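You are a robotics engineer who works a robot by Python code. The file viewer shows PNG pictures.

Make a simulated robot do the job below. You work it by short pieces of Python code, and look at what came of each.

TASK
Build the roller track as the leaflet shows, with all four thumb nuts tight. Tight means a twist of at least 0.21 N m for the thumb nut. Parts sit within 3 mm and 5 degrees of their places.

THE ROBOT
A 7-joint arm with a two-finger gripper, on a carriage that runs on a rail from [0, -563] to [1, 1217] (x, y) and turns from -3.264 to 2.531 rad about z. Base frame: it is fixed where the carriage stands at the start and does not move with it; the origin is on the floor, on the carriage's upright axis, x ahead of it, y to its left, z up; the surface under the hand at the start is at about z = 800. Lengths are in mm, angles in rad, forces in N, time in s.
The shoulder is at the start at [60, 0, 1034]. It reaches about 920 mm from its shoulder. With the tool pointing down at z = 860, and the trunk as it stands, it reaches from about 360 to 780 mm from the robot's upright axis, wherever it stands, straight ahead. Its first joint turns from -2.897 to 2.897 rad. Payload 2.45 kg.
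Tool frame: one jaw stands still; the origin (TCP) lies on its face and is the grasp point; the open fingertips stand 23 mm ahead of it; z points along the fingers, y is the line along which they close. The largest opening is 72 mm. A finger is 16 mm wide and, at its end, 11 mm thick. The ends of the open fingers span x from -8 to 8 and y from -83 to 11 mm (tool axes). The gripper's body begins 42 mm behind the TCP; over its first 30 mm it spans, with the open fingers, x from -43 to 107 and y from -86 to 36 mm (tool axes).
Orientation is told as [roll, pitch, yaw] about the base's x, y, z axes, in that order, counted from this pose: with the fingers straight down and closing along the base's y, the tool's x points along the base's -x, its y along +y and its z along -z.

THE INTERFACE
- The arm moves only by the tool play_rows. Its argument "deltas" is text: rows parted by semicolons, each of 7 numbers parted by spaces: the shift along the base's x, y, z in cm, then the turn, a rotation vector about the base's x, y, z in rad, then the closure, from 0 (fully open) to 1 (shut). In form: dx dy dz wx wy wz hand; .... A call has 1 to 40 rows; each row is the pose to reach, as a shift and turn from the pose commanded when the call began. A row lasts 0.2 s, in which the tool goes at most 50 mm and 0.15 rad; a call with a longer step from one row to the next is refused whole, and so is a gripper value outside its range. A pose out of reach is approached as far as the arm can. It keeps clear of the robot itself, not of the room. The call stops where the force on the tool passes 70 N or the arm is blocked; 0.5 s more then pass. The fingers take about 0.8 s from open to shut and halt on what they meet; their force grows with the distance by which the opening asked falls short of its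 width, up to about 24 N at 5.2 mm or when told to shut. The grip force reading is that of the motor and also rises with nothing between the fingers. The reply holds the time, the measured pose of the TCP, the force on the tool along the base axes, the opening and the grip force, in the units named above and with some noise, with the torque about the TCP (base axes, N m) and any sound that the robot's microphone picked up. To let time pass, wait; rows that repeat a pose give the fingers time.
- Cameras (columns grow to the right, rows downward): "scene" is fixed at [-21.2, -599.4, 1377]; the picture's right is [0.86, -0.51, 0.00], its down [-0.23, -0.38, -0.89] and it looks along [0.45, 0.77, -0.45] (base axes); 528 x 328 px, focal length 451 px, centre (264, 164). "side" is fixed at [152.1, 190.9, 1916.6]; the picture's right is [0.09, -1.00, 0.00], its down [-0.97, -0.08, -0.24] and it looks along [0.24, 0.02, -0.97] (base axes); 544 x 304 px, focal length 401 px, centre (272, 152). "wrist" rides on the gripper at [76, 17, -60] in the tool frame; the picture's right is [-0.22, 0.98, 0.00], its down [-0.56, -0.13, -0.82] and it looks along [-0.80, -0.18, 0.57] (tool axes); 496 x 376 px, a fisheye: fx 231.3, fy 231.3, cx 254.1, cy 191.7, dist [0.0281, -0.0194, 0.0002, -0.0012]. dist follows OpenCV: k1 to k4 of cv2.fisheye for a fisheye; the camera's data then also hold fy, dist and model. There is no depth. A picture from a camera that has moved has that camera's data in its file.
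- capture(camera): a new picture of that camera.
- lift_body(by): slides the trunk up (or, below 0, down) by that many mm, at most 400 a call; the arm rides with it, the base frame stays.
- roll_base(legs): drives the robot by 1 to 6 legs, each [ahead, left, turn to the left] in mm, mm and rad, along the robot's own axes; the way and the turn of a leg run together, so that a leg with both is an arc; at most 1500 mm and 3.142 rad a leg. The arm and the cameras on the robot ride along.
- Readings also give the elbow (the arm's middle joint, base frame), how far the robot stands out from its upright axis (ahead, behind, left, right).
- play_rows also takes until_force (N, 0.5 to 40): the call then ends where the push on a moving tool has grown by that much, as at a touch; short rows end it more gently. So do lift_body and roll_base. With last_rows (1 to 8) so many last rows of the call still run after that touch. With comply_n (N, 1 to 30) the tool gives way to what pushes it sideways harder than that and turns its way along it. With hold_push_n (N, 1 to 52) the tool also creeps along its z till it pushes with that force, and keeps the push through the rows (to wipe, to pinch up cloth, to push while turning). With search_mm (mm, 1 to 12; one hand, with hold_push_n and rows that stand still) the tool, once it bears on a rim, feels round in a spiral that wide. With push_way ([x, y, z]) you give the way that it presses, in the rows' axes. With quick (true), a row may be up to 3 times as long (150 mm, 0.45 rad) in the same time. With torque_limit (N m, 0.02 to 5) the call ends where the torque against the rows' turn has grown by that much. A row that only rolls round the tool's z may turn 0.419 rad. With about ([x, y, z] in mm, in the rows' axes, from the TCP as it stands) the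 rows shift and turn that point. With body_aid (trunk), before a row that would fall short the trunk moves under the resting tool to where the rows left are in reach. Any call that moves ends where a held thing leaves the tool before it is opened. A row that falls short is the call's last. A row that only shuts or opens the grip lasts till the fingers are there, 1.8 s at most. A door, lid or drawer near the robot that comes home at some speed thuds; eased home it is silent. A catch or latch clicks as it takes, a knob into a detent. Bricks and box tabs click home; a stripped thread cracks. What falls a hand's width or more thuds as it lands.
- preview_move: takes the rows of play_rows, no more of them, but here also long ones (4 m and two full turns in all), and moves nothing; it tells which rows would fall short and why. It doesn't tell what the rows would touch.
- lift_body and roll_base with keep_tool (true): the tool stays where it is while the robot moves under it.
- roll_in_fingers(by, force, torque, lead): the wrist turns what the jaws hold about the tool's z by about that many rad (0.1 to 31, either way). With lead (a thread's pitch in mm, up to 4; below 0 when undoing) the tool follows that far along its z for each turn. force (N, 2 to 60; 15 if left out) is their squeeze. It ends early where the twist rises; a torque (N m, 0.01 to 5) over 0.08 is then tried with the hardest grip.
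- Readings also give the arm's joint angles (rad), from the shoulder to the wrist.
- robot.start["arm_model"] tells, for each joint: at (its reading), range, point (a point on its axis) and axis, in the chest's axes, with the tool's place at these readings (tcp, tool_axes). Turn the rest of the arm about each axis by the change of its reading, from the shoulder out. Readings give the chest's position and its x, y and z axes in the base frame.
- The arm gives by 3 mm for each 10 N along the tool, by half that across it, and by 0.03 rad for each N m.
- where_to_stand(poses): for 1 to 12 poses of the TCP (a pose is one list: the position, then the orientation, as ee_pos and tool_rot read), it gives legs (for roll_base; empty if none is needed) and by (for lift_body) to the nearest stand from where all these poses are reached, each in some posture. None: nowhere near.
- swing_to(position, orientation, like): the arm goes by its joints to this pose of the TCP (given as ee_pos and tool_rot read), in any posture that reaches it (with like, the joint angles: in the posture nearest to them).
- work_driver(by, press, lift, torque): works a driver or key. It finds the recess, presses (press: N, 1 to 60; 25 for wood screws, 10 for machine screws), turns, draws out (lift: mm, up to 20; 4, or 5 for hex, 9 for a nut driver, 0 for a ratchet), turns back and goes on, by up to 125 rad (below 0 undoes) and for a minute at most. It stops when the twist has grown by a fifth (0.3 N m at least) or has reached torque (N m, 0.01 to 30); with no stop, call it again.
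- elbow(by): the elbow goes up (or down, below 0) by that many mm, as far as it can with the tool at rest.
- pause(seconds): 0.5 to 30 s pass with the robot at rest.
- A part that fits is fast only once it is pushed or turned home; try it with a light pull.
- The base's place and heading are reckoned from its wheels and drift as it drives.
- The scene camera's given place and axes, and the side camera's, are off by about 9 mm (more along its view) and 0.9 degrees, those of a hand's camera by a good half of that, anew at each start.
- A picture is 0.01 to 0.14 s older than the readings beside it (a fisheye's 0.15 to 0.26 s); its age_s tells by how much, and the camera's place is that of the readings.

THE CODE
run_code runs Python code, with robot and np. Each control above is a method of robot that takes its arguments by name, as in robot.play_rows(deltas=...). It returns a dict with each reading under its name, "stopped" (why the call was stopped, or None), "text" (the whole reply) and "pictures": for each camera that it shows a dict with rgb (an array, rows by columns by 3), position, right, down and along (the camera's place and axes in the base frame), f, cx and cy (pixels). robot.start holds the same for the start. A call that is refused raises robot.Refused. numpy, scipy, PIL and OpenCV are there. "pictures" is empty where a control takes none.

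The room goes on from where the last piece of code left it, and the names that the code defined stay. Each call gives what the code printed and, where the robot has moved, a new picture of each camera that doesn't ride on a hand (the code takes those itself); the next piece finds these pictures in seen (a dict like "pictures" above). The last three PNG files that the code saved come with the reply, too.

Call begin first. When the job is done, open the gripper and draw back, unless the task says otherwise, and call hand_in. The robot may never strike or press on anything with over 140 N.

Request:
begin()

```text
The code runs in /workdir/runs/start0.
time_s: 0.0
ee_pos: [423.0, -192.1, 1181.2]
tool_rot: [0.0, 0.001, 0.0]
force: [0.8, -0.3, -0.2]
torque: [0.01, -0.01, 0.03]
gripper_width: 72.0
grip_force: 0.0
joint angles: [0.778, 0.138, 0.33, 1.766, -0.475, 1.477, -0.862]
elbow: [134.6, -55.8, 1434.7]
trunk travel left (down, up): [-517.0, 73.0]
robot x, y, heading: [-1.8, -0.7, 0.001]
stands out: [488.0, 228.0, 1427.0, 773.0]
chest position: [-0.1, 0.5, 1034.3]
chest axes: [[1.0, 0.0, 0.0], [0.0, 1.0, 0.0], [0.0, 0.0, 1.0]]
at 0 s; pictures: scene, side
```

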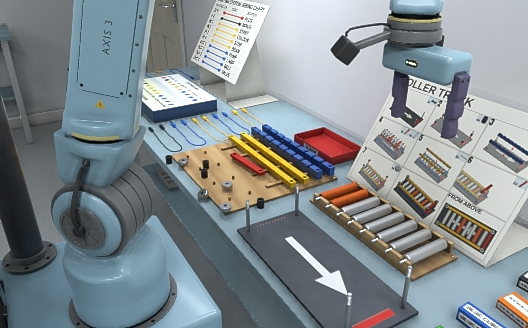

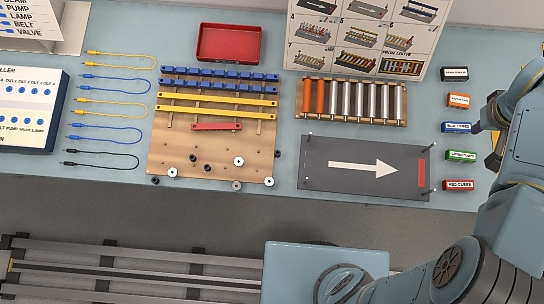

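```python
import cv2, json
from PIL import Image
for k,v in robot.start.items():
    if k!='pictures': print(k, v)
for k,p in robot.start['pictures'].items():
    print(k,{a:b for a,b in p.items() if a!='rgb'})
def save(rgb,name,s=1,box=None):
    im=Image.fromarray(np.asarray(rgb).astype(np.uint8))
    if box: im=im.crop(box)
    if s!=1: im=im.resize((int(im.width*s),int(im.height*s)),Image.BICUBIC)
    im.save(name)
save(robot.start['pictures']['scene']['rgb'],'a.png',3)
save(robot.start['pictures']['side']['rgb'],'b.png',3)
r=robot.capture(camera='wrist')
print(r['text'])
p=r['pictures']['wrist']; print({a:b for a,b in p.items() if a!='rgb'})
save(p['rgb'],'c.png',2)
```

```text
stopped None
text time_s: 0.0
ee_pos: [423.0, -192.1, 1181.2]
tool_rot: [0.0, 0.001, 0.0]
force: [0.8, -0.3, -0.2]
torque: [0.01, -0.01, 0.03]
gripper_width: 72.0
grip_force: 0.0
joint angles: [0.778, 0.138, 0.33, 1.766, -0.475, 1.477, -0.862]
elbow: [134.6, -55.8, 1434.7]
trunk travel left (down, up): [-517.0, 73.0]
robot x, y, heading: [-1.8, -0.7, 0.001]
stands out: [488.0, 228.0, 1427.0, 773.0]
chest position: [-0.1, 0.5, 1034.3]
chest axes: [[1.0, 0.0, 0.0], [0.0, 1.0, 0.0], [0.0, 0.0, 1.0]]
time_s 0.0
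ee_pos [423.0, -192.1, 1181.2]
tool_rot [0.0, 0.001, 0.0]
force [0.8, -0.3, -0.2]
torque [0.01, -0.01, 0.03]
gripper_width 72.0
grip_force 0.0
joint angles [0.778, 0.138, 0.33, 1.766, -0.475, 1.477, -0.862]
elbow [134.6, -55.8, 1434.7]
trunk travel left (down, up) [-517.0, 73.0]
robot x, y, heading [-1.8, -0.7, 0.001]
stands out [488.0, 228.0, 1427.0, 773.0]
chest position [-0.1, 0.5, 1034.3]
chest axes [[1.0, 0.0, 0.0], [0.0, 1.0, 0.0], [0.0, 0.0, 1.0]]
arm_model {'at': [0.77772, 0.13788, 0.32969, 1.7661, -0.47403, 1.47707, -0.86272], 'range': [[-2.86234, 2.86234], [-1.46608, 2.05949], [-2.56563, 2.56563], [0.03491, 2.56563], [-2.86234, 2.86234], [-2.86234, 2.86234], [-3.00197, 3.00197]], 'point': [[60.0, 0.0, -168.4], [60.0, 0.0, 0.0], [71.9, -11.7, 120.6], [134.0, -55.5, 397.0], [233.4, -103.8, 400.1], [422.7, -191.9, 329.6], [422.8, -191.9, 259.6]], 'axis': [[0.0, 0.0, -1.0], [0.7016, 0.7125, 0.0], [0.098, -0.0965, 0.9905], [0.4354, 0.8992, 0.0445], [0.8589, -0.4, -0.3199], [0.6583, 0.5628, -0.4998], [0.0005, 0.0, -1.0]], 'slides': [False, False, False, False, False, False, False], 'tcp': [422.8, -191.9, 148.0], 'tool_axes': [[-1.0, 0.0006, -0.0005], [0.0006, 1.0, 0.0], [0.0005, 0.0, -1.0]]}
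scene {'position': array([ -21.2, -599.4, 1377. ]), 'right': array([ 0.8624, -0.5063,  0.    ]), 'down': array([-0.226 , -0.3849, -0.8948]), 'along': array([ 0.453 ,  0.7717, -0.4464]), 'f': 450.6, 'cx': 264.0, 'cy': 164.0, 'age_s': 0.058}
wrist {'position': array([ 345. , -174.8, 1240.5]), 'right': array([ 0.218 ,  0.9759, -0.002 ]), 'down': array([ 0.5593, -0.1233,  0.8198]), 'along': array([ 0.7998, -0.1798, -0.5726]), 'f': 231.3, 'cx': 254.1, 'cy': 191.7, 'fy': 231.3, 'dist': array([ 0.0281, -0.0194,  0.0002, -0.0012]), 'model': 'fisheye', 'age_s': 0.259}
side {'position': array([ 152.1,  190.9, 1916.6]), 'right': array([ 0.0872, -0.9962,  0.    ]), 'down': array([-0.9678, -0.0847, -0.2372]), 'along': array([ 0.2363,  0.0207, -0.9715]), 'f': 401.3, 'cx': 272.0, 'cy': 152.0, 'age_s': 0.056}
taken
{'position': array([ 345. , -174.8, 1240.5]), 'right': array([ 0.218 ,  0.9759, -0.002 ]), 'down': array([ 0.5593, -0.1233,  0.8198]), 'along': array([ 0.7998, -0.1798, -0.5726]), 'f': 231.3, 'cx': 254.1, 'cy': 191.7, 'fy': 231.3, 'dist': array([ 0.0281, -0.0194,  0.0002, -0.0012]), 'model': 'fisheye', 'age_s': 0.259}
at 0 s; pictures: a.png, b.png, c.png
```

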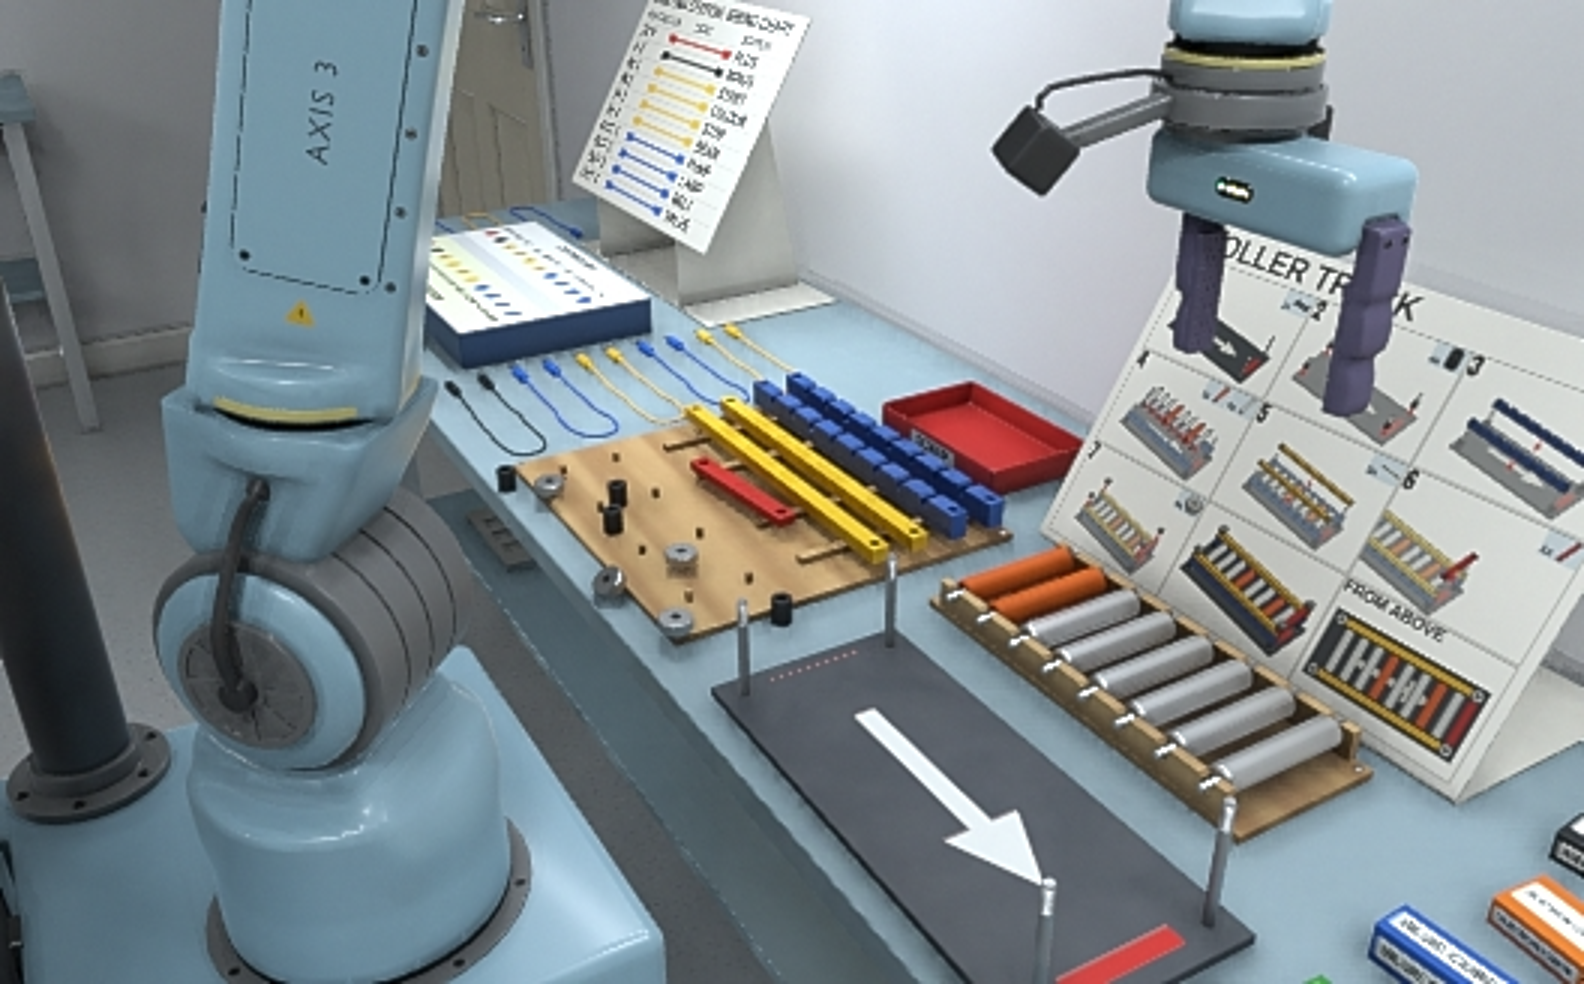

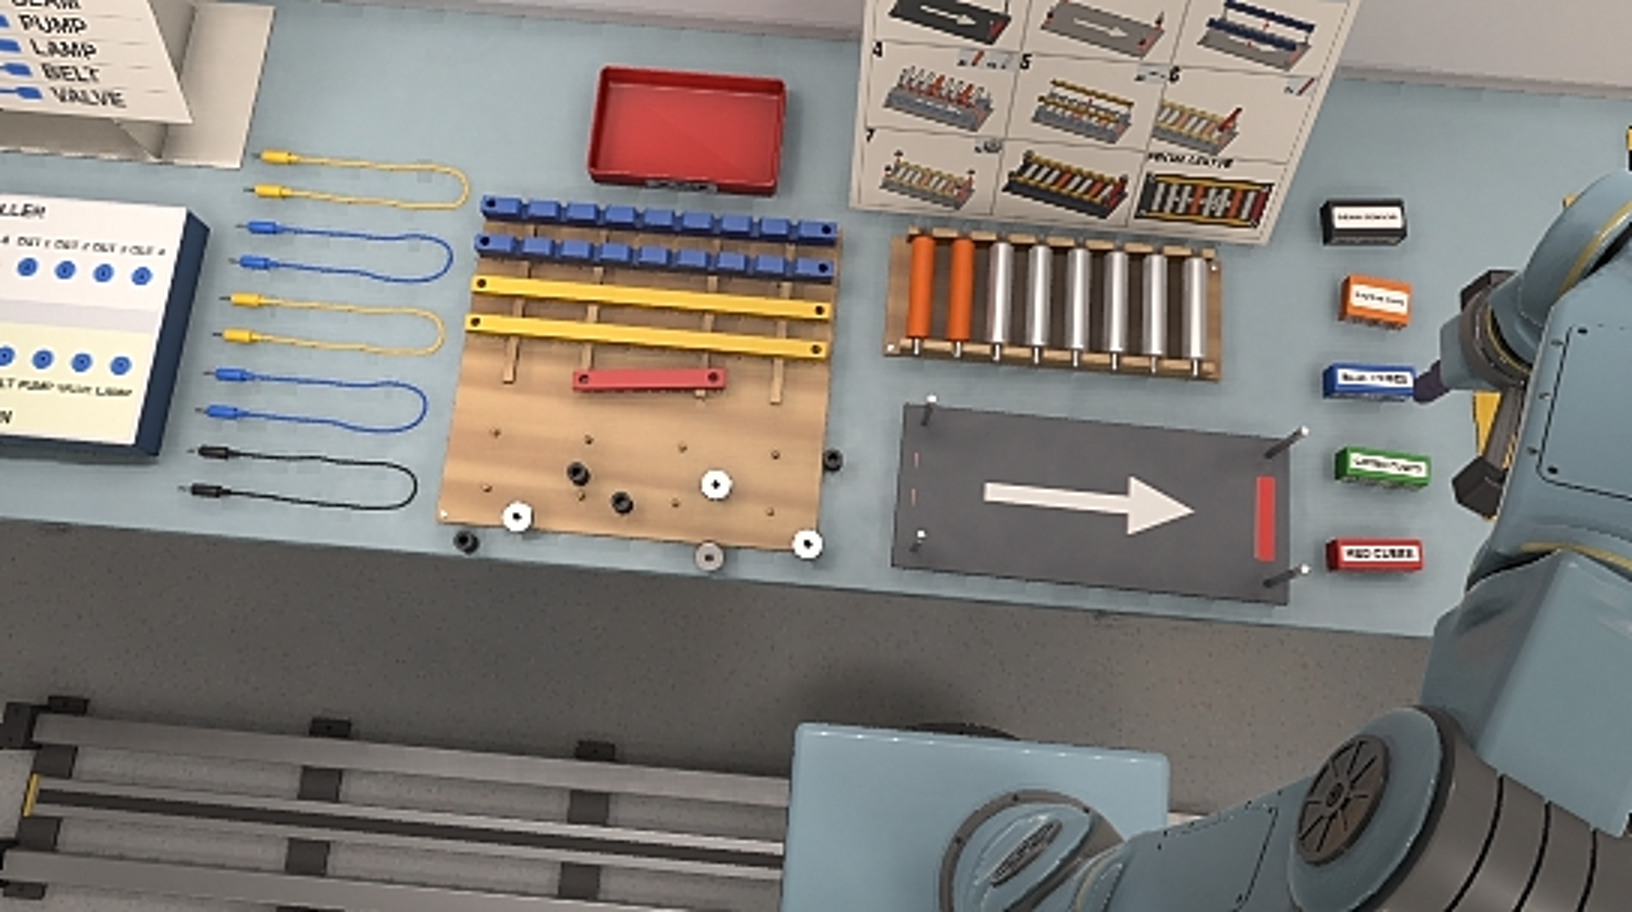

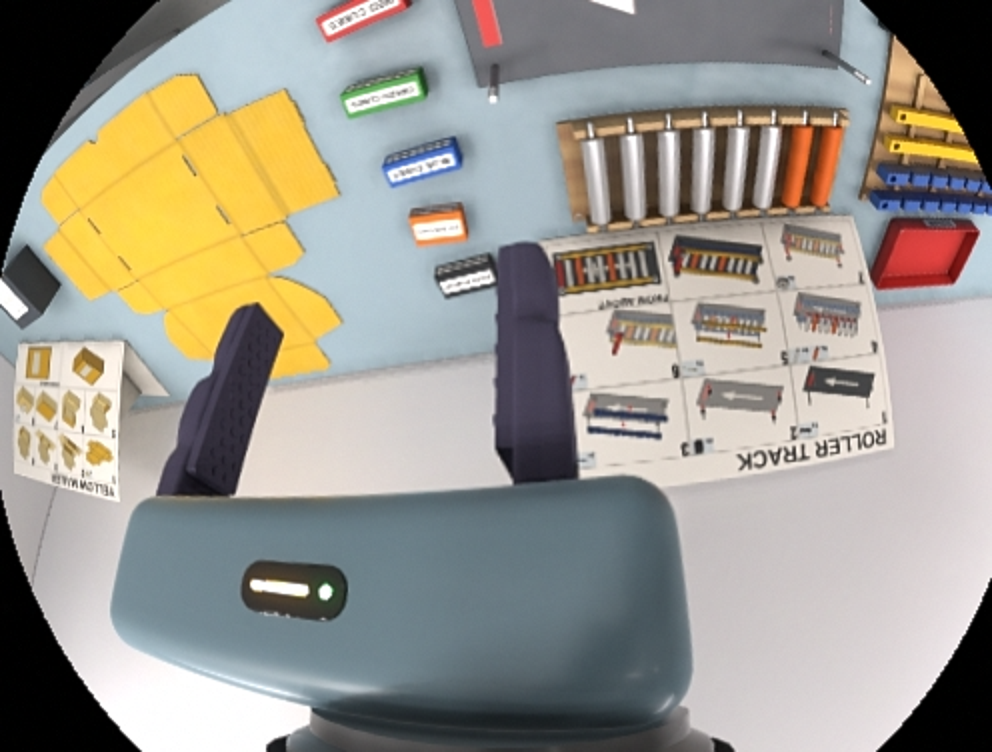

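```python
from scipy.spatial.transform import Rotation as Rot
import time, pickle
R0=np.diag([-1.,1,-1])
def rpy2R(a): return Rot.from_euler('xyz',a).as_matrix()@R0
def R2rpy(R): return Rot.from_matrix(R@R0.T).as_euler('xyz')
def ray(p,uv):
    u,v=uv
    x=(u-p['cx'])/p['f']; y=(v-p['cy'])/p.get('fy',p['f'])
    if p.get('model')=='fisheye':
        td=np.hypot(x,y); k=p['dist']; t=td
        for i in range(20):
            t=td/(1+k[0]*t**2+k[1]*t**4+k[2]*t**6+k[3]*t**8)
        s=np.sin(t)/max(td,1e-9); d=np.array([x*s,y*s,np.cos(t)])
    else:
        d=np.array([x,y,1.]); d/=np.linalg.norm(d)
    return d[0]*p['right']+d[1]*p['down']+d[2]*p['along']
def onz(p,uv,z):
    d=ray(p,uv); t=(z-p['position'][2])/d[2]; return p['position']+t*d
def proj(p,X):
    X=np.asarray(X,float); D=X-p['position']
    x=D@p['right']; y=D@p['down']; z=D@p['along']
    if p.get('model')=='fisheye':
        r=np.hypot(x,y); t=np.arctan2(r,z); k=p['dist']
        td=t*(1+k[0]*t**2+k[1]*t**4+k[2]*t**6+k[3]*t**8); s=td/np.maximum(r,1e-9)
        return np.stack([p['cx']+p['f']*x*s,p['cy']+p['fy']*y*s],-1)
    return np.stack([p['cx']+p['f']*x/z,p['cy']+p['f']*y/z],-1)
S=robot.start['pictures']['side']; C=robot.start['pictures']['scene']
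np.set_printoptions(precision=2,suppress=True,linewidth=160)
pts={'plateTL':(905,405,806),'plateTR':(1290,437,806),'plateBL':(892,566,806),'plateBR':(1287,603,806),
'leafBL':(850,207,800),'leafBR':(1268,243,800),'r1':(921,287,825),'r8':(1196,310,825),'blue1L':(489,207,825),'blue1R':(826,230,825),'blue2L':(484,243,825),'y1L':(481,284,820),'y2L':(475,322,820),'y2R':(817,349,820),'redL':(584,379,820),'redR':(713,378,820),
'sp1':(466,541,815),'sp2':(577,473,820),'sp3':(622,503,820),'sp4':(833,459,815),'n1':(517,516,820),'n2':(716,485,820),'n3':(709,556,815),'n4':(807,544,820),'edge':(700,575,800)}
for k,(u,v,z) in pts.items(): print(k,onz(S,(u/3,v/3),z))
```

```text
plateTL [479.86 133.89 806.  ]
plateTR [ 480.21 -233.93  806.  ]
plateBL [323.61 135.07 806.  ]
plateBR [ 321.1  -230.25  806.  ]
leafBL [683.42 203.11 800.  ]
leafBR [ 680.97 -215.52  800.  ]
r1 [593.95 127.73 825.  ]
r8 [ 593.48 -137.33  825.  ]
blue1L [640.58 556.33 825.  ]
blue1R [645.16 224.26 825.  ]
blue2L [602.44 555.43 825.  ]
y1L [561.8  553.47 820.  ]
y2L [522.61 553.26 820.  ]
y2R [524.07 222.51 820.  ]
redL [474.77 440.98 820.  ]
redR [486.47 318.69 820.  ]
sp1 [311.08 530.14 815.  ]
sp2 [383.07 435.31 820.  ]
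sp3 [358.35 389.84 820.  ]
sp4 [418.54 198.18 815.  ]
n1 [337.68 485.2  820.  ]
n2 [382.98 304.7  820.  ]
n3 [316.76 304.49 815.  ]
n4 [334.98 215.25 820.  ]
edge [300.5  312.46 800.  ]
at 0 s; pictures: none, as the robot has not moved
```

```python
ST={'r':robot.start,'g':0.0}
LOG=[]
def upd(r):
    if 'ee_pos' in r: ST['r']=r
    return r
def P(): return np.array(ST['r']['ee_pos'],float)
def RR(): return rpy2R(ST['r']['tool_rot'])
def brief(r=None,tag=''):
    r=r or ST['r']
    print(tag,'t',r.get('time_s'),'pos',r['ee_pos'],'rot',r['tool_rot'],'F',r['force'],'T',r['torque'],'w',r['gripper_width'],'gf',r['grip_force'],'stop:',r['stopped'])
    extra=[l for l in r['text'].split('\n') if not any(l.startswith(k) for k in ['time_s','ee_pos','tool_rot','force:','torque:','gripper_width','grip_force','joint angles','elbow','trunk travel','robot x','stands out','chest'])]
    if extra: print('   ',' | '.join(extra))
def fmt(rows): return '; '.join(' '.join('%.5f'%x for x in [r[0]/10,r[1]/10,r[2]/10,r[3],r[4],r[5],r[6]]) for r in rows)
def mkrows(d,w,g,step=30,rstep=0.12,hold=0,ease=True):
    d=np.array(d,float); w=np.array(w,float)
    n=max(1,int(np.ceil(max(np.linalg.norm(d)/step,np.linalg.norm(w)/rstep))))
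    if ease and n>=3 and n<=37:
        inc=np.array([0.5]+[1]*(n-1)+[0.5]); s=np.cumsum(inc)/inc.sum()
    else: s=np.arange(1,n+1)/n
    rows=[list(d*t)+list(w*t)+[g] for t in s]
    rows+= [rows[-1]]*hold
    return rows
def rel(d,w=(0,0,0),g=None,step=30,rstep=0.12,hold=0,v=True,**kw):
    if g is None: g=ST['g']
    ST['g']=g
    r=upd(robot.play_rows(deltas=fmt(mkrows(d,w,g,step,rstep,hold)),**kw))
    if v or r['stopped']: brief(r)
    return r
def delta(pos,R):
    d=np.array(pos,float)-P() if pos is not None else np.zeros(3)
    w=Rot.from_matrix(R@RR().T).as_rotvec() if R is not None else np.zeros(3)
    return d,w
def goto(pos,rpy=None,g=None,**kw):
    R=None if rpy is None else (rpy if np.ndim(rpy)==2 else rpy2R(rpy))
    d,w=delta(pos,R)
    return rel(d,w,g,**kw)
def prev(pos,rpy):
    R=rpy if np.ndim(rpy)==2 else rpy2R(rpy)
    d,w=delta(pos,R)
    r=robot.preview_move(deltas=fmt(mkrows(d,w,ST['g'],50,0.15,ease=False))); print(r['text']); return r
def wait(s=0.5,v=False):
    r=upd(robot.pause(seconds=s))
    if v: brief(r)
    return r
PICS={}
def cap(name=None,cam='wrist'):
    p=robot.capture(camera=cam)['pictures'][cam]
    p=dict(p); p['tcp']=P(); p['R']=RR(); p['w']=ST['r']['gripper_width']
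    if name: PICS[name]=p
    return p
prev([520,-20,1130],[0,-0.5,0])
```

```text
every row is in reach
at 0 s; pictures: scene, side
```

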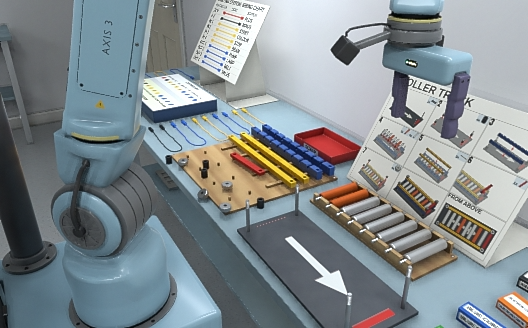

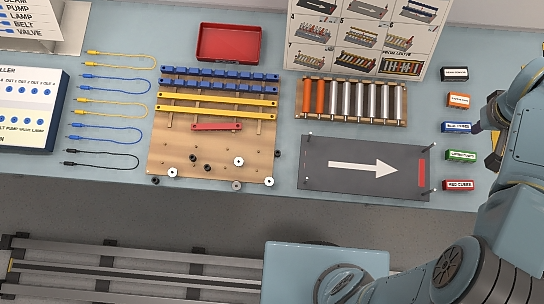

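```python
goto([560,0,1130],[0,-0.5,0]); wait()
p=cap('leaf1'); save(np.rot90(p['rgb'],2),'a.png',3)
print(ST['r']['text'])
```

```text
t 2.5 pos [560.6, -1.0, 1130.3] rot [0.002, -0.503, 0.0] F [0.0, -0.3, 0.2] T [0.01, 0.0, 0.0] w 72.0 gf 0.1 stop: None
    joints allow a turn about the tool's z of: [5.236, -3.491]
time_s: 3.0
ee_pos: [560.5, -1.3, 1130.3]
tool_rot: [0.002, -0.503, 0.0]
force: [-0.9, -1.0, 0.0]
mean force: [0.06, -0.02, 0.0]
torque: [0.0, 0.0, 0.02]
gripper_width: 72.0
grip_force: 0.0
joint angles: [0.367, 0.209, 0.428, 1.922, -0.354, 0.616, 0.016]
elbow: [176.4, -26.7, 1426.2]
trunk travel left (down, up): [-517.0, 73.0]
robot x, y, heading: [-1.8, -0.7, 0.001]
stands out: [579.0, 228.0, 1427.0, 773.0]
chest position: [-0.1, 0.5, 1034.3]
chest axes: [[1.0, 0.0, 0.0], [0.0, 1.0, 0.0], [0.0, 0.0, 1.0]]
at 3 s; pictures: scene, side, a.png
```

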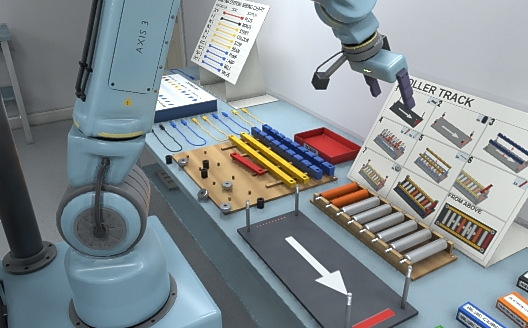

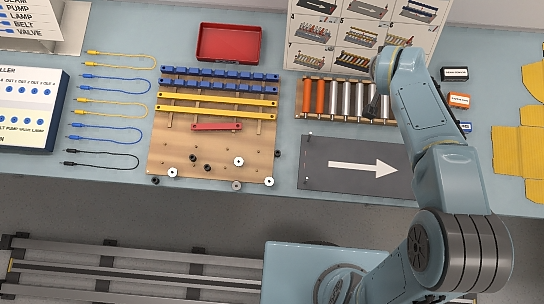

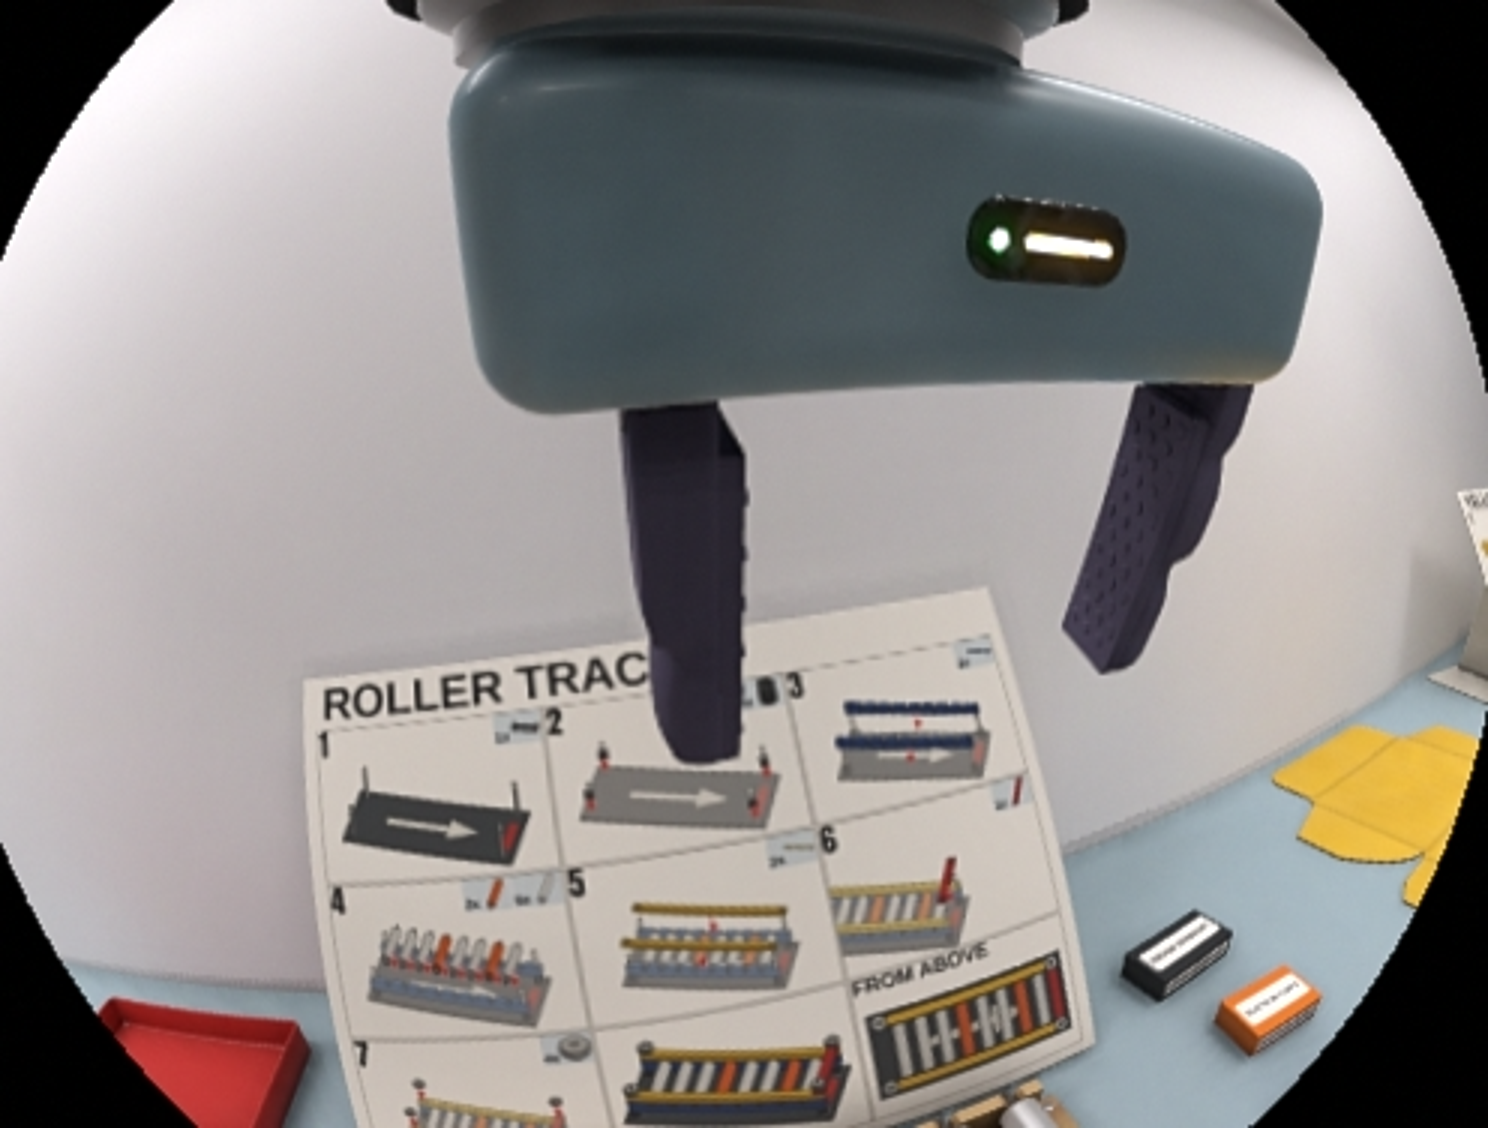

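```python
def tri(obs):
    A=np.zeros((3,3)); b=np.zeros(3)
    for p,uv in obs:
        d=ray(p,uv); M=np.eye(3)-np.outer(d,d); A+=M; b+=M@p['position']
    X=np.linalg.solve(A,b)
    res=[np.linalg.norm(np.cross(X-p['position'],ray(p,uv))) for p,uv in obs]
    return X,np.array(res)
def ur(u,v,s=3): return (495.5-u/s,375.5-v/s)
W0=robot.start['pictures']['wrist']; L1=PICS['leaf1']
print('TL',tri([(L1,ur(304,680)),(W0,(893/2,449/2))]))
print('TR',tri([(L1,ur(988,587)),]+[(C,(528,112))]))
print('BR',tri([(L1,ur(1095,1045)),(C,(1460/3,800/3)),(S,(1268/3,243/3))]))
print('BL',tri([(W0,(853/2,217/2)),(C,(1040/3,530/3)),(S,(850/3,207/3))]))
```

```text
TL (array([ 842.99,  201.  , 1056.25]), array([0.17, 0.17]))
TR (array([ 778.6 , -176.56, 1083.93]), array([13.54, 13.54]))
BR (array([ 688.43, -217.03,  803.93]), array([ 6.11, 13.6 ,  8.57]))
BL (array([687.07, 197.45, 810.71]), array([ 4.33, 12.35,  9.67]))
at 3 s; pictures: none, as the robot has not moved
```

```python
LO=np.array([685.,201,803]); LU=np.array([0,-1.,0]); LV=np.array([158,0,253.]); LV/=np.linalg.norm(LV); LN=np.array([-LV[2],0,LV[0]])
def rect(p,O,U,V,w,h,s):
    uu,vv=np.meshgrid(np.arange(int(w*s))/s,np.arange(int(h*s))/s)
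    X=np.asarray(O,float)+uu[...,None]*np.asarray(U,float)+vv[...,None]*np.asarray(V,float)
    q=proj(p,X).astype(np.float32)
    return cv2.remap(np.ascontiguousarray(p['rgb']),q[...,0],q[...,1],cv2.INTER_CUBIC)
CT=np.array([76,17,-60.])
def leafview(u,v,name,dist=150):
    rp=[0,-0.75,0]; R=rpy2R(rp)
    c=LO+u*LU+v*LV+dist*LN
    t=c-R@CT
    tip=t+R@np.array([0,0,23])
    print('tcp',t,'tip clearance',(tip-LO)@LN)
    goto(t,rp,v=False); wait(0.6)
    p=cap(name)
    return rect(p,LO+(u-85)*LU+(v+55)*LV,LU,-LV,170,110,4)
ims=[leafview(u,222,'lf%d'%i) for i,u in enumerate([70,208,345])]
ims2=[leafview(u,135,'lg%d'%i) for i,u in enumerate([345,208,70])][::-1]
save(np.vstack([np.hstack(ims),np.hstack(ims2)]),'a.png')
brief()
```

```text
tcp [ 771.87  114.   1078.66] tip clearance 50.11883576384719
tcp [ 771.87  -24.   1078.66] tip clearance 50.11883576384719
tcp [ 771.87 -161.   1078.66] tip clearance 50.11883576384719
tcp [ 725.79 -161.   1004.86] tip clearance 50.118835763847194
tcp [ 725.79  -24.   1004.86] tip clearance 50.118835763847194
tcp [ 725.79  114.   1004.86] tip clearance 50.118835763847194
 t 16.6 pos [724.6, 114.3, 1004.2] rot [-0.003, -0.75, -0.007] F [-0.3, -0.3, 0.8] T [-0.01, 0.02, 0.03] w 72.0 gf 0.1 stop: None
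    mean force: [0.07, -0.02, -0.2]
at 17 s; pictures: scene, side
```

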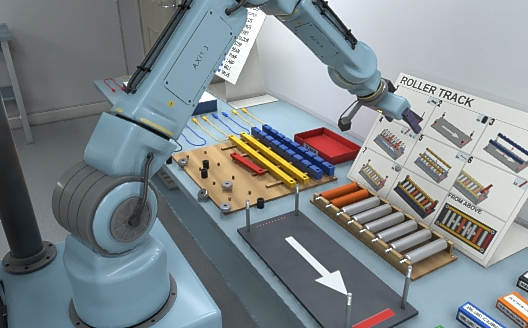

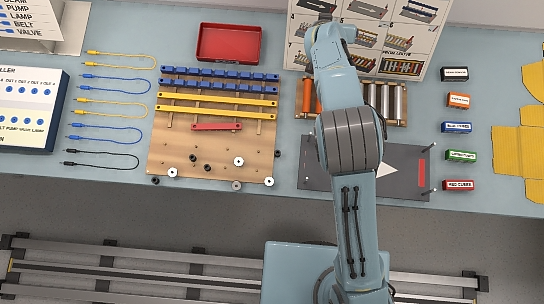

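View /workdir/runs/start0/a.png

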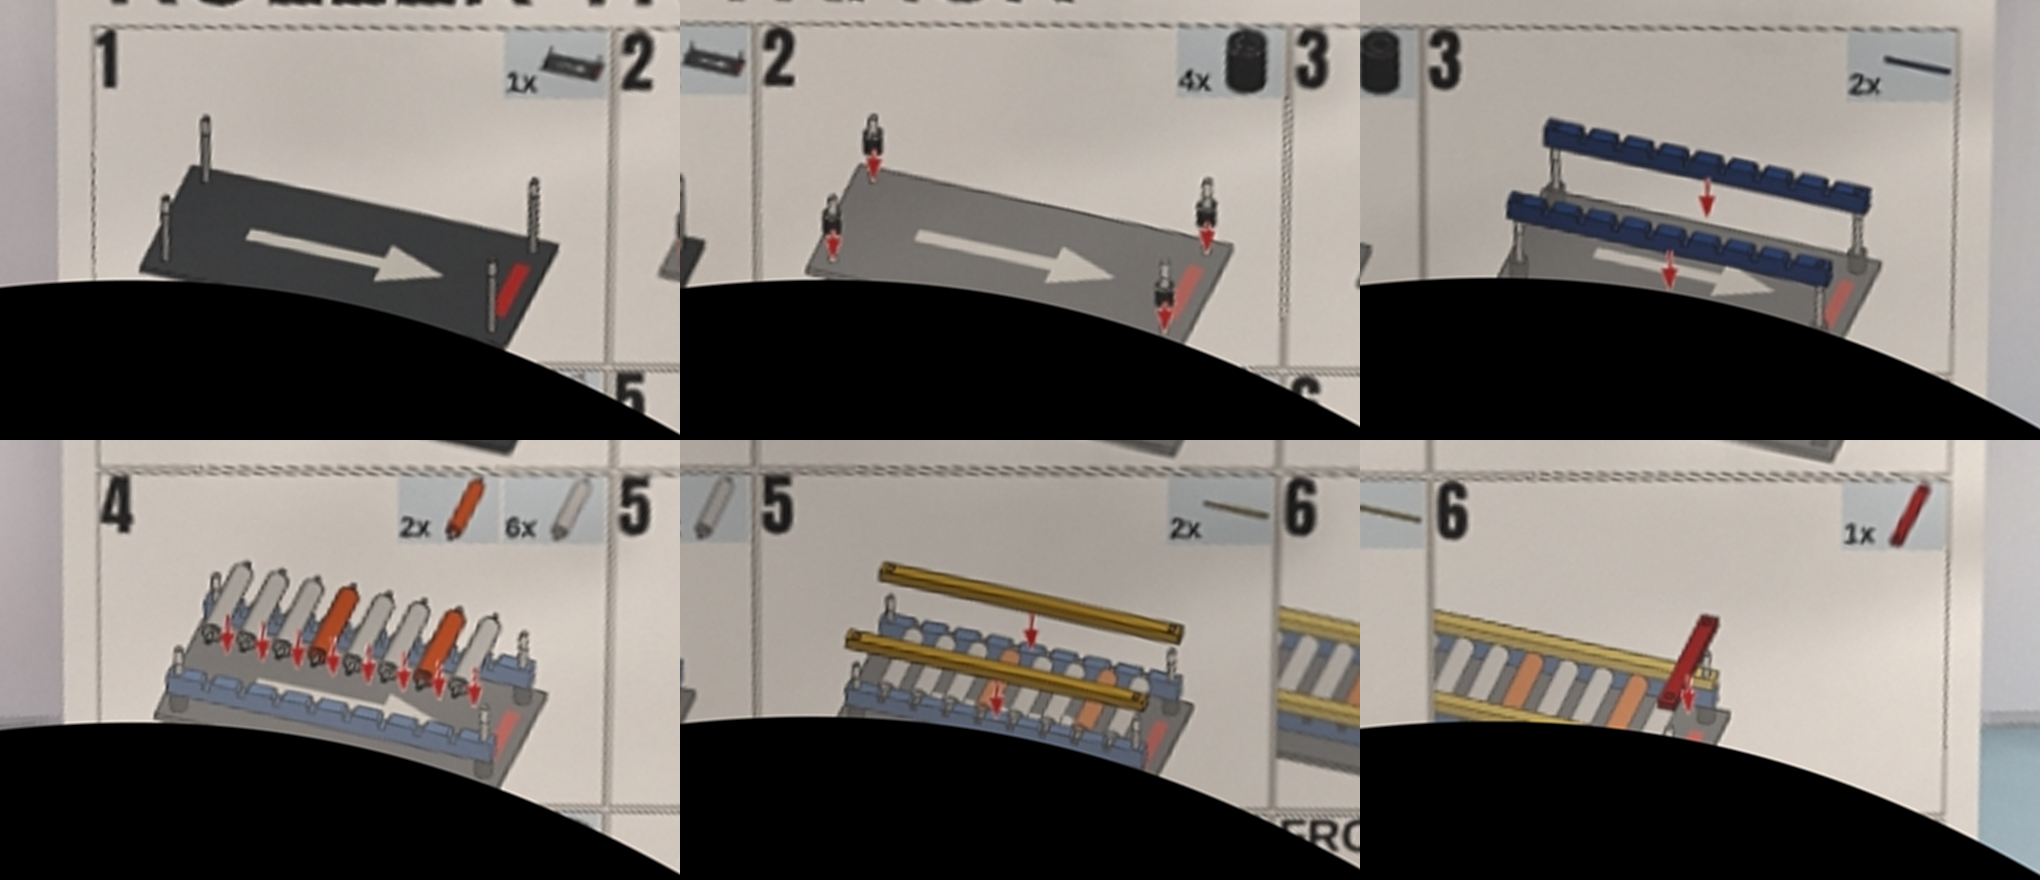

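```python
def leafview(u,v,name,dist=160,pitch=-0.5):
    rp=[0,pitch,0]; R=rpy2R(rp)
    c=LO+u*LU+v*LV+dist*LN
    t=c-R@CT
    tip=t+R@np.array([0,0,23])
    print('tcp',t,'tip clearance',(tip-LO)@LN)
    goto(t,rp,v=False); wait(0.6)
    p=cap(name)
    return rect(p,LO+(u-80)*LU+(v+45)*LV,LU,-LV,160,110,4)
a=leafview(70,135,'lh0'); 
ims=[leafview(u,55,'li%d'%i) for i,u in enumerate([70,208,345])]
b=leafview(345,135,'lh2')
save(np.vstack([np.hstack([a,b]),np.hstack(ims[:2])]),'l1.png')
save(ims[2],'l2.png',2)
goto([600,-100,1080],[0,-0.3,0])
```

```text
tcp [716.26 114.   986.04] tip clearance 50.39521544426234
tcp [673.89 114.   918.18] tip clearance 50.39521544426227
tcp [673.89 -24.   918.18] tip clearance 50.39521544426227
tcp [ 673.89 -161.    918.18] tip clearance 50.39521544426227
tcp [ 716.26 -161.    986.04] tip clearance 50.39521544426234
 t 28.0 pos [598.2, -98.8, 1080.6] rot [0.003, -0.304, 0.0] F [-0.1, 0.0, -0.2] T [-0.03, 0.01, -0.04] w 72.0 gf 0.1 stop: None
    joints allow a turn about the tool's z of: [5.411, -3.142]
at 28 s; pictures: scene, side, l1.png, l2.png
```

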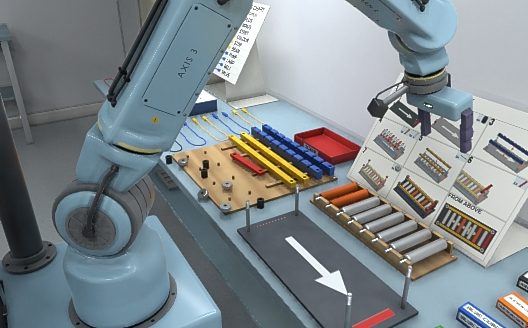

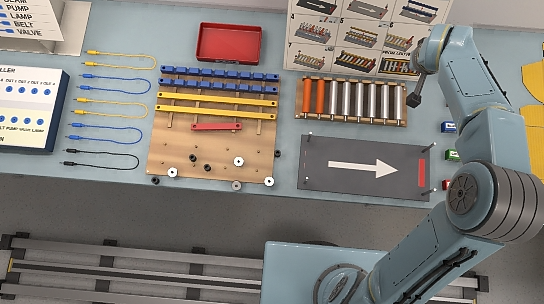

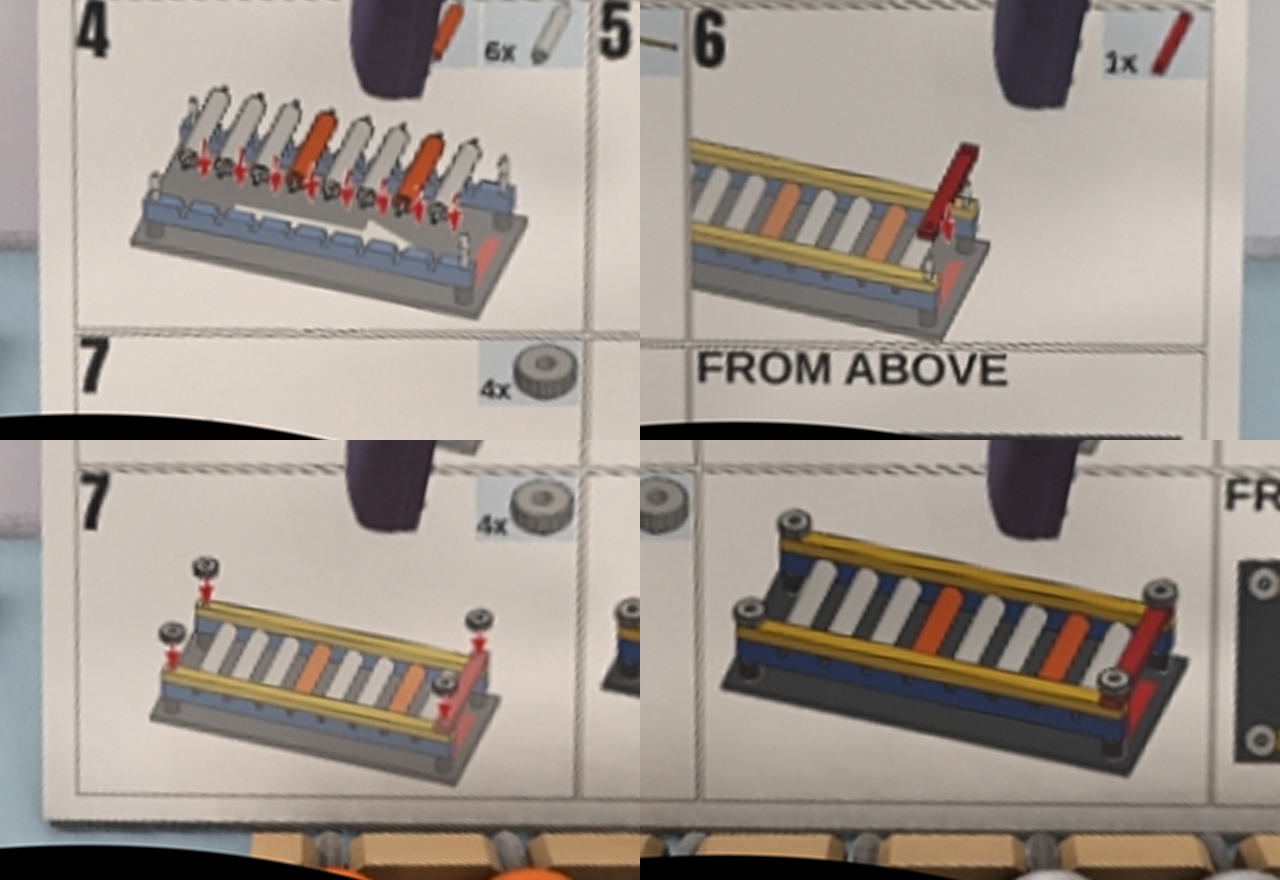

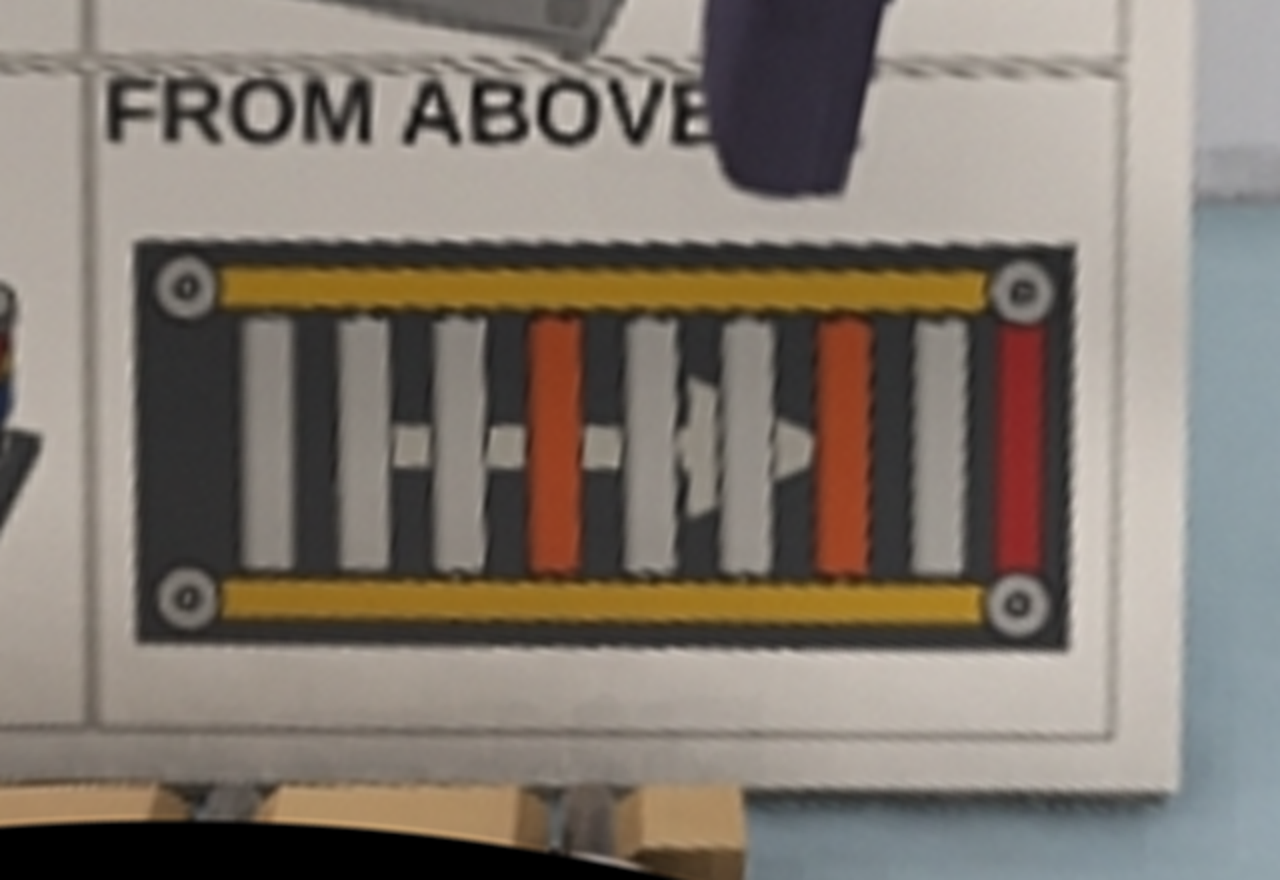

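```python
h=np.pi/2
tests={'nearL':[340,122,840,0,0,0],'nearR':[340,-205,840,0,0,0],'nearLhi':[340,122,940,0,0,0],'railnear+':[335,-45,850,0,0,h],'railnear-':[350,-45,850,0,0,-h],'railnearhi+':[335,-45,950,0,0,h],
'blue1+':[635,390,840,0,0,h],'blue1-':[652,390,840,0,0,-h],'blue1hi':[635,390,950,0,0,h],'sp1':[311,540,830,0,0,0],'roll':[400,0,870,0,0,0],'n4':[335,230,840,0,0,0]}
for k,v in tests.items():
    print(k,robot.where_to_stand(poses=[v])['text'].replace('\n',' | '))
print(robot.where_to_stand(poses=list(tests.values()))['text'])
for k,v in tests.items():
    print(k,end=': '); prev(v[:3],v[3:])
```

```text
nearL legs: [] | by: 0.0
nearR legs: [] | by: 0.0
nearLhi legs: [] | by: 0.0
railnear+ legs: [] | by: -100.0
railnear- legs: [] | by: 0.0
railnearhi+ legs: [] | by: 0.0
blue1+ legs: [[0.2, 299.3, 0.0]] | by: 0.0
blue1- legs: [[0.2, 299.3, 0.0]] | by: 0.0
blue1hi legs: [[0.2, 299.3, 0.0]] | by: 0.0
sp1 legs: [] | by: 0.0
roll legs: [] | by: 0.0
n4 legs: [] | by: 0.0
legs: [[0.2, 299.3, 0.0]]
by: -100.0
nearL: every row is in reach
nearR: every row is in reach
nearLhi: every row is in reach
railnear+: would fall short: row 11 (row 11: joint 4 at its end (1 is at the shoulder); short by 18.0 mm and 0.07 rad; the last pose is in reach with the trunk moved by -100.0 mm; with body_aid the robot looks for a place from which the rows are in reach)
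railnear-: every row is in reach
railnearhi+: every row is in reach
blue1+: every row is in reach
blue1-: every row is in reach
blue1hi: every row is in reach
sp1: every row is in reach
roll: every row is in reach
n4: every row is in reach
at 28 s; pictures: scene, side
```

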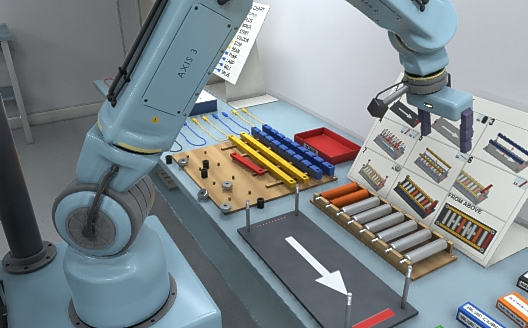

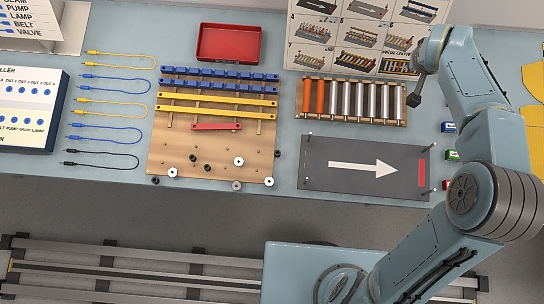

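```python
goto([500,-50,1120],[0,0,0],v=False)
r=upd(robot.lift_body(by=-100)); print(r['text'])
def view(pos,rp,name,v=False):
    goto(pos,rp,v=v); wait(0.6); return cap(name)
p=view([400,-45,1000],[0,0.5,0],'pl0',True); save(np.rot90(p['rgb'],2),'v0.png',3)
print(ST['r']['text'])
```

```text
time_s: 31.2
ee_pos: [501.3, -49.6, 1019.5]
tool_rot: [-0.006, 0.005, -0.003]
force: [-0.3, 0.8, -0.2]
torque: [0.02, -0.03, 0.02]
gripper_width: 72.0
grip_force: 0.1
joint angles: [0.548, 0.29, 0.548, 1.794, -0.539, 1.306, -0.304]
elbow: [196.7, -59.2, 1314.5]
trunk travel left (down, up): [-417.0, 173.0]
robot x, y, heading: [-1.8, -0.7, 0.001]
stands out: [558.0, 228.0, 1427.0, 773.0]
chest position: [-0.1, -0.7, 935.4]
chest axes: [[1.0, 0.0, 0.0], [0.0, 1.0, 0.0], [0.0, 0.0, 1.0]]
 t 32.8 pos [400.4, -45.1, 1000.8] rot [0.008, 0.502, 0.007] F [0.7, -0.7, -1.5] T [-0.01, -0.01, -0.02] w 72.0 gf 0.0 stop: None
    joints allow a turn about the tool's z of: [3.665, -2.967]
time_s: 33.4
ee_pos: [400.8, -45.1, 1000.7]
tool_rot: [0.01, 0.502, 0.008]
force: [-0.3, 0.0, 0.5]
mean force: [0.12, -0.41, -0.21]
torque: [0.05, 0.02, 0.02]
gripper_width: 72.0
grip_force: 0.1
joint angles: [0.527, 0.298, 0.518, 1.92, -0.684, 1.768, -0.496]
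elbow: [199.5, -58.8, 1313.1]
trunk travel left (down, up): [-417.0, 173.0]
robot x, y, heading: [-1.8, -0.7, 0.001]
stands out: [551.0, 228.0, 1427.0, 773.0]
chest position: [-0.1, -0.7, 935.4]
chest axes: [[1.0, 0.0, 0.0], [0.0, 1.0, 0.0], [0.0, 0.0, 1.0]]
at 33 s; pictures: scene, side, v0.png
```

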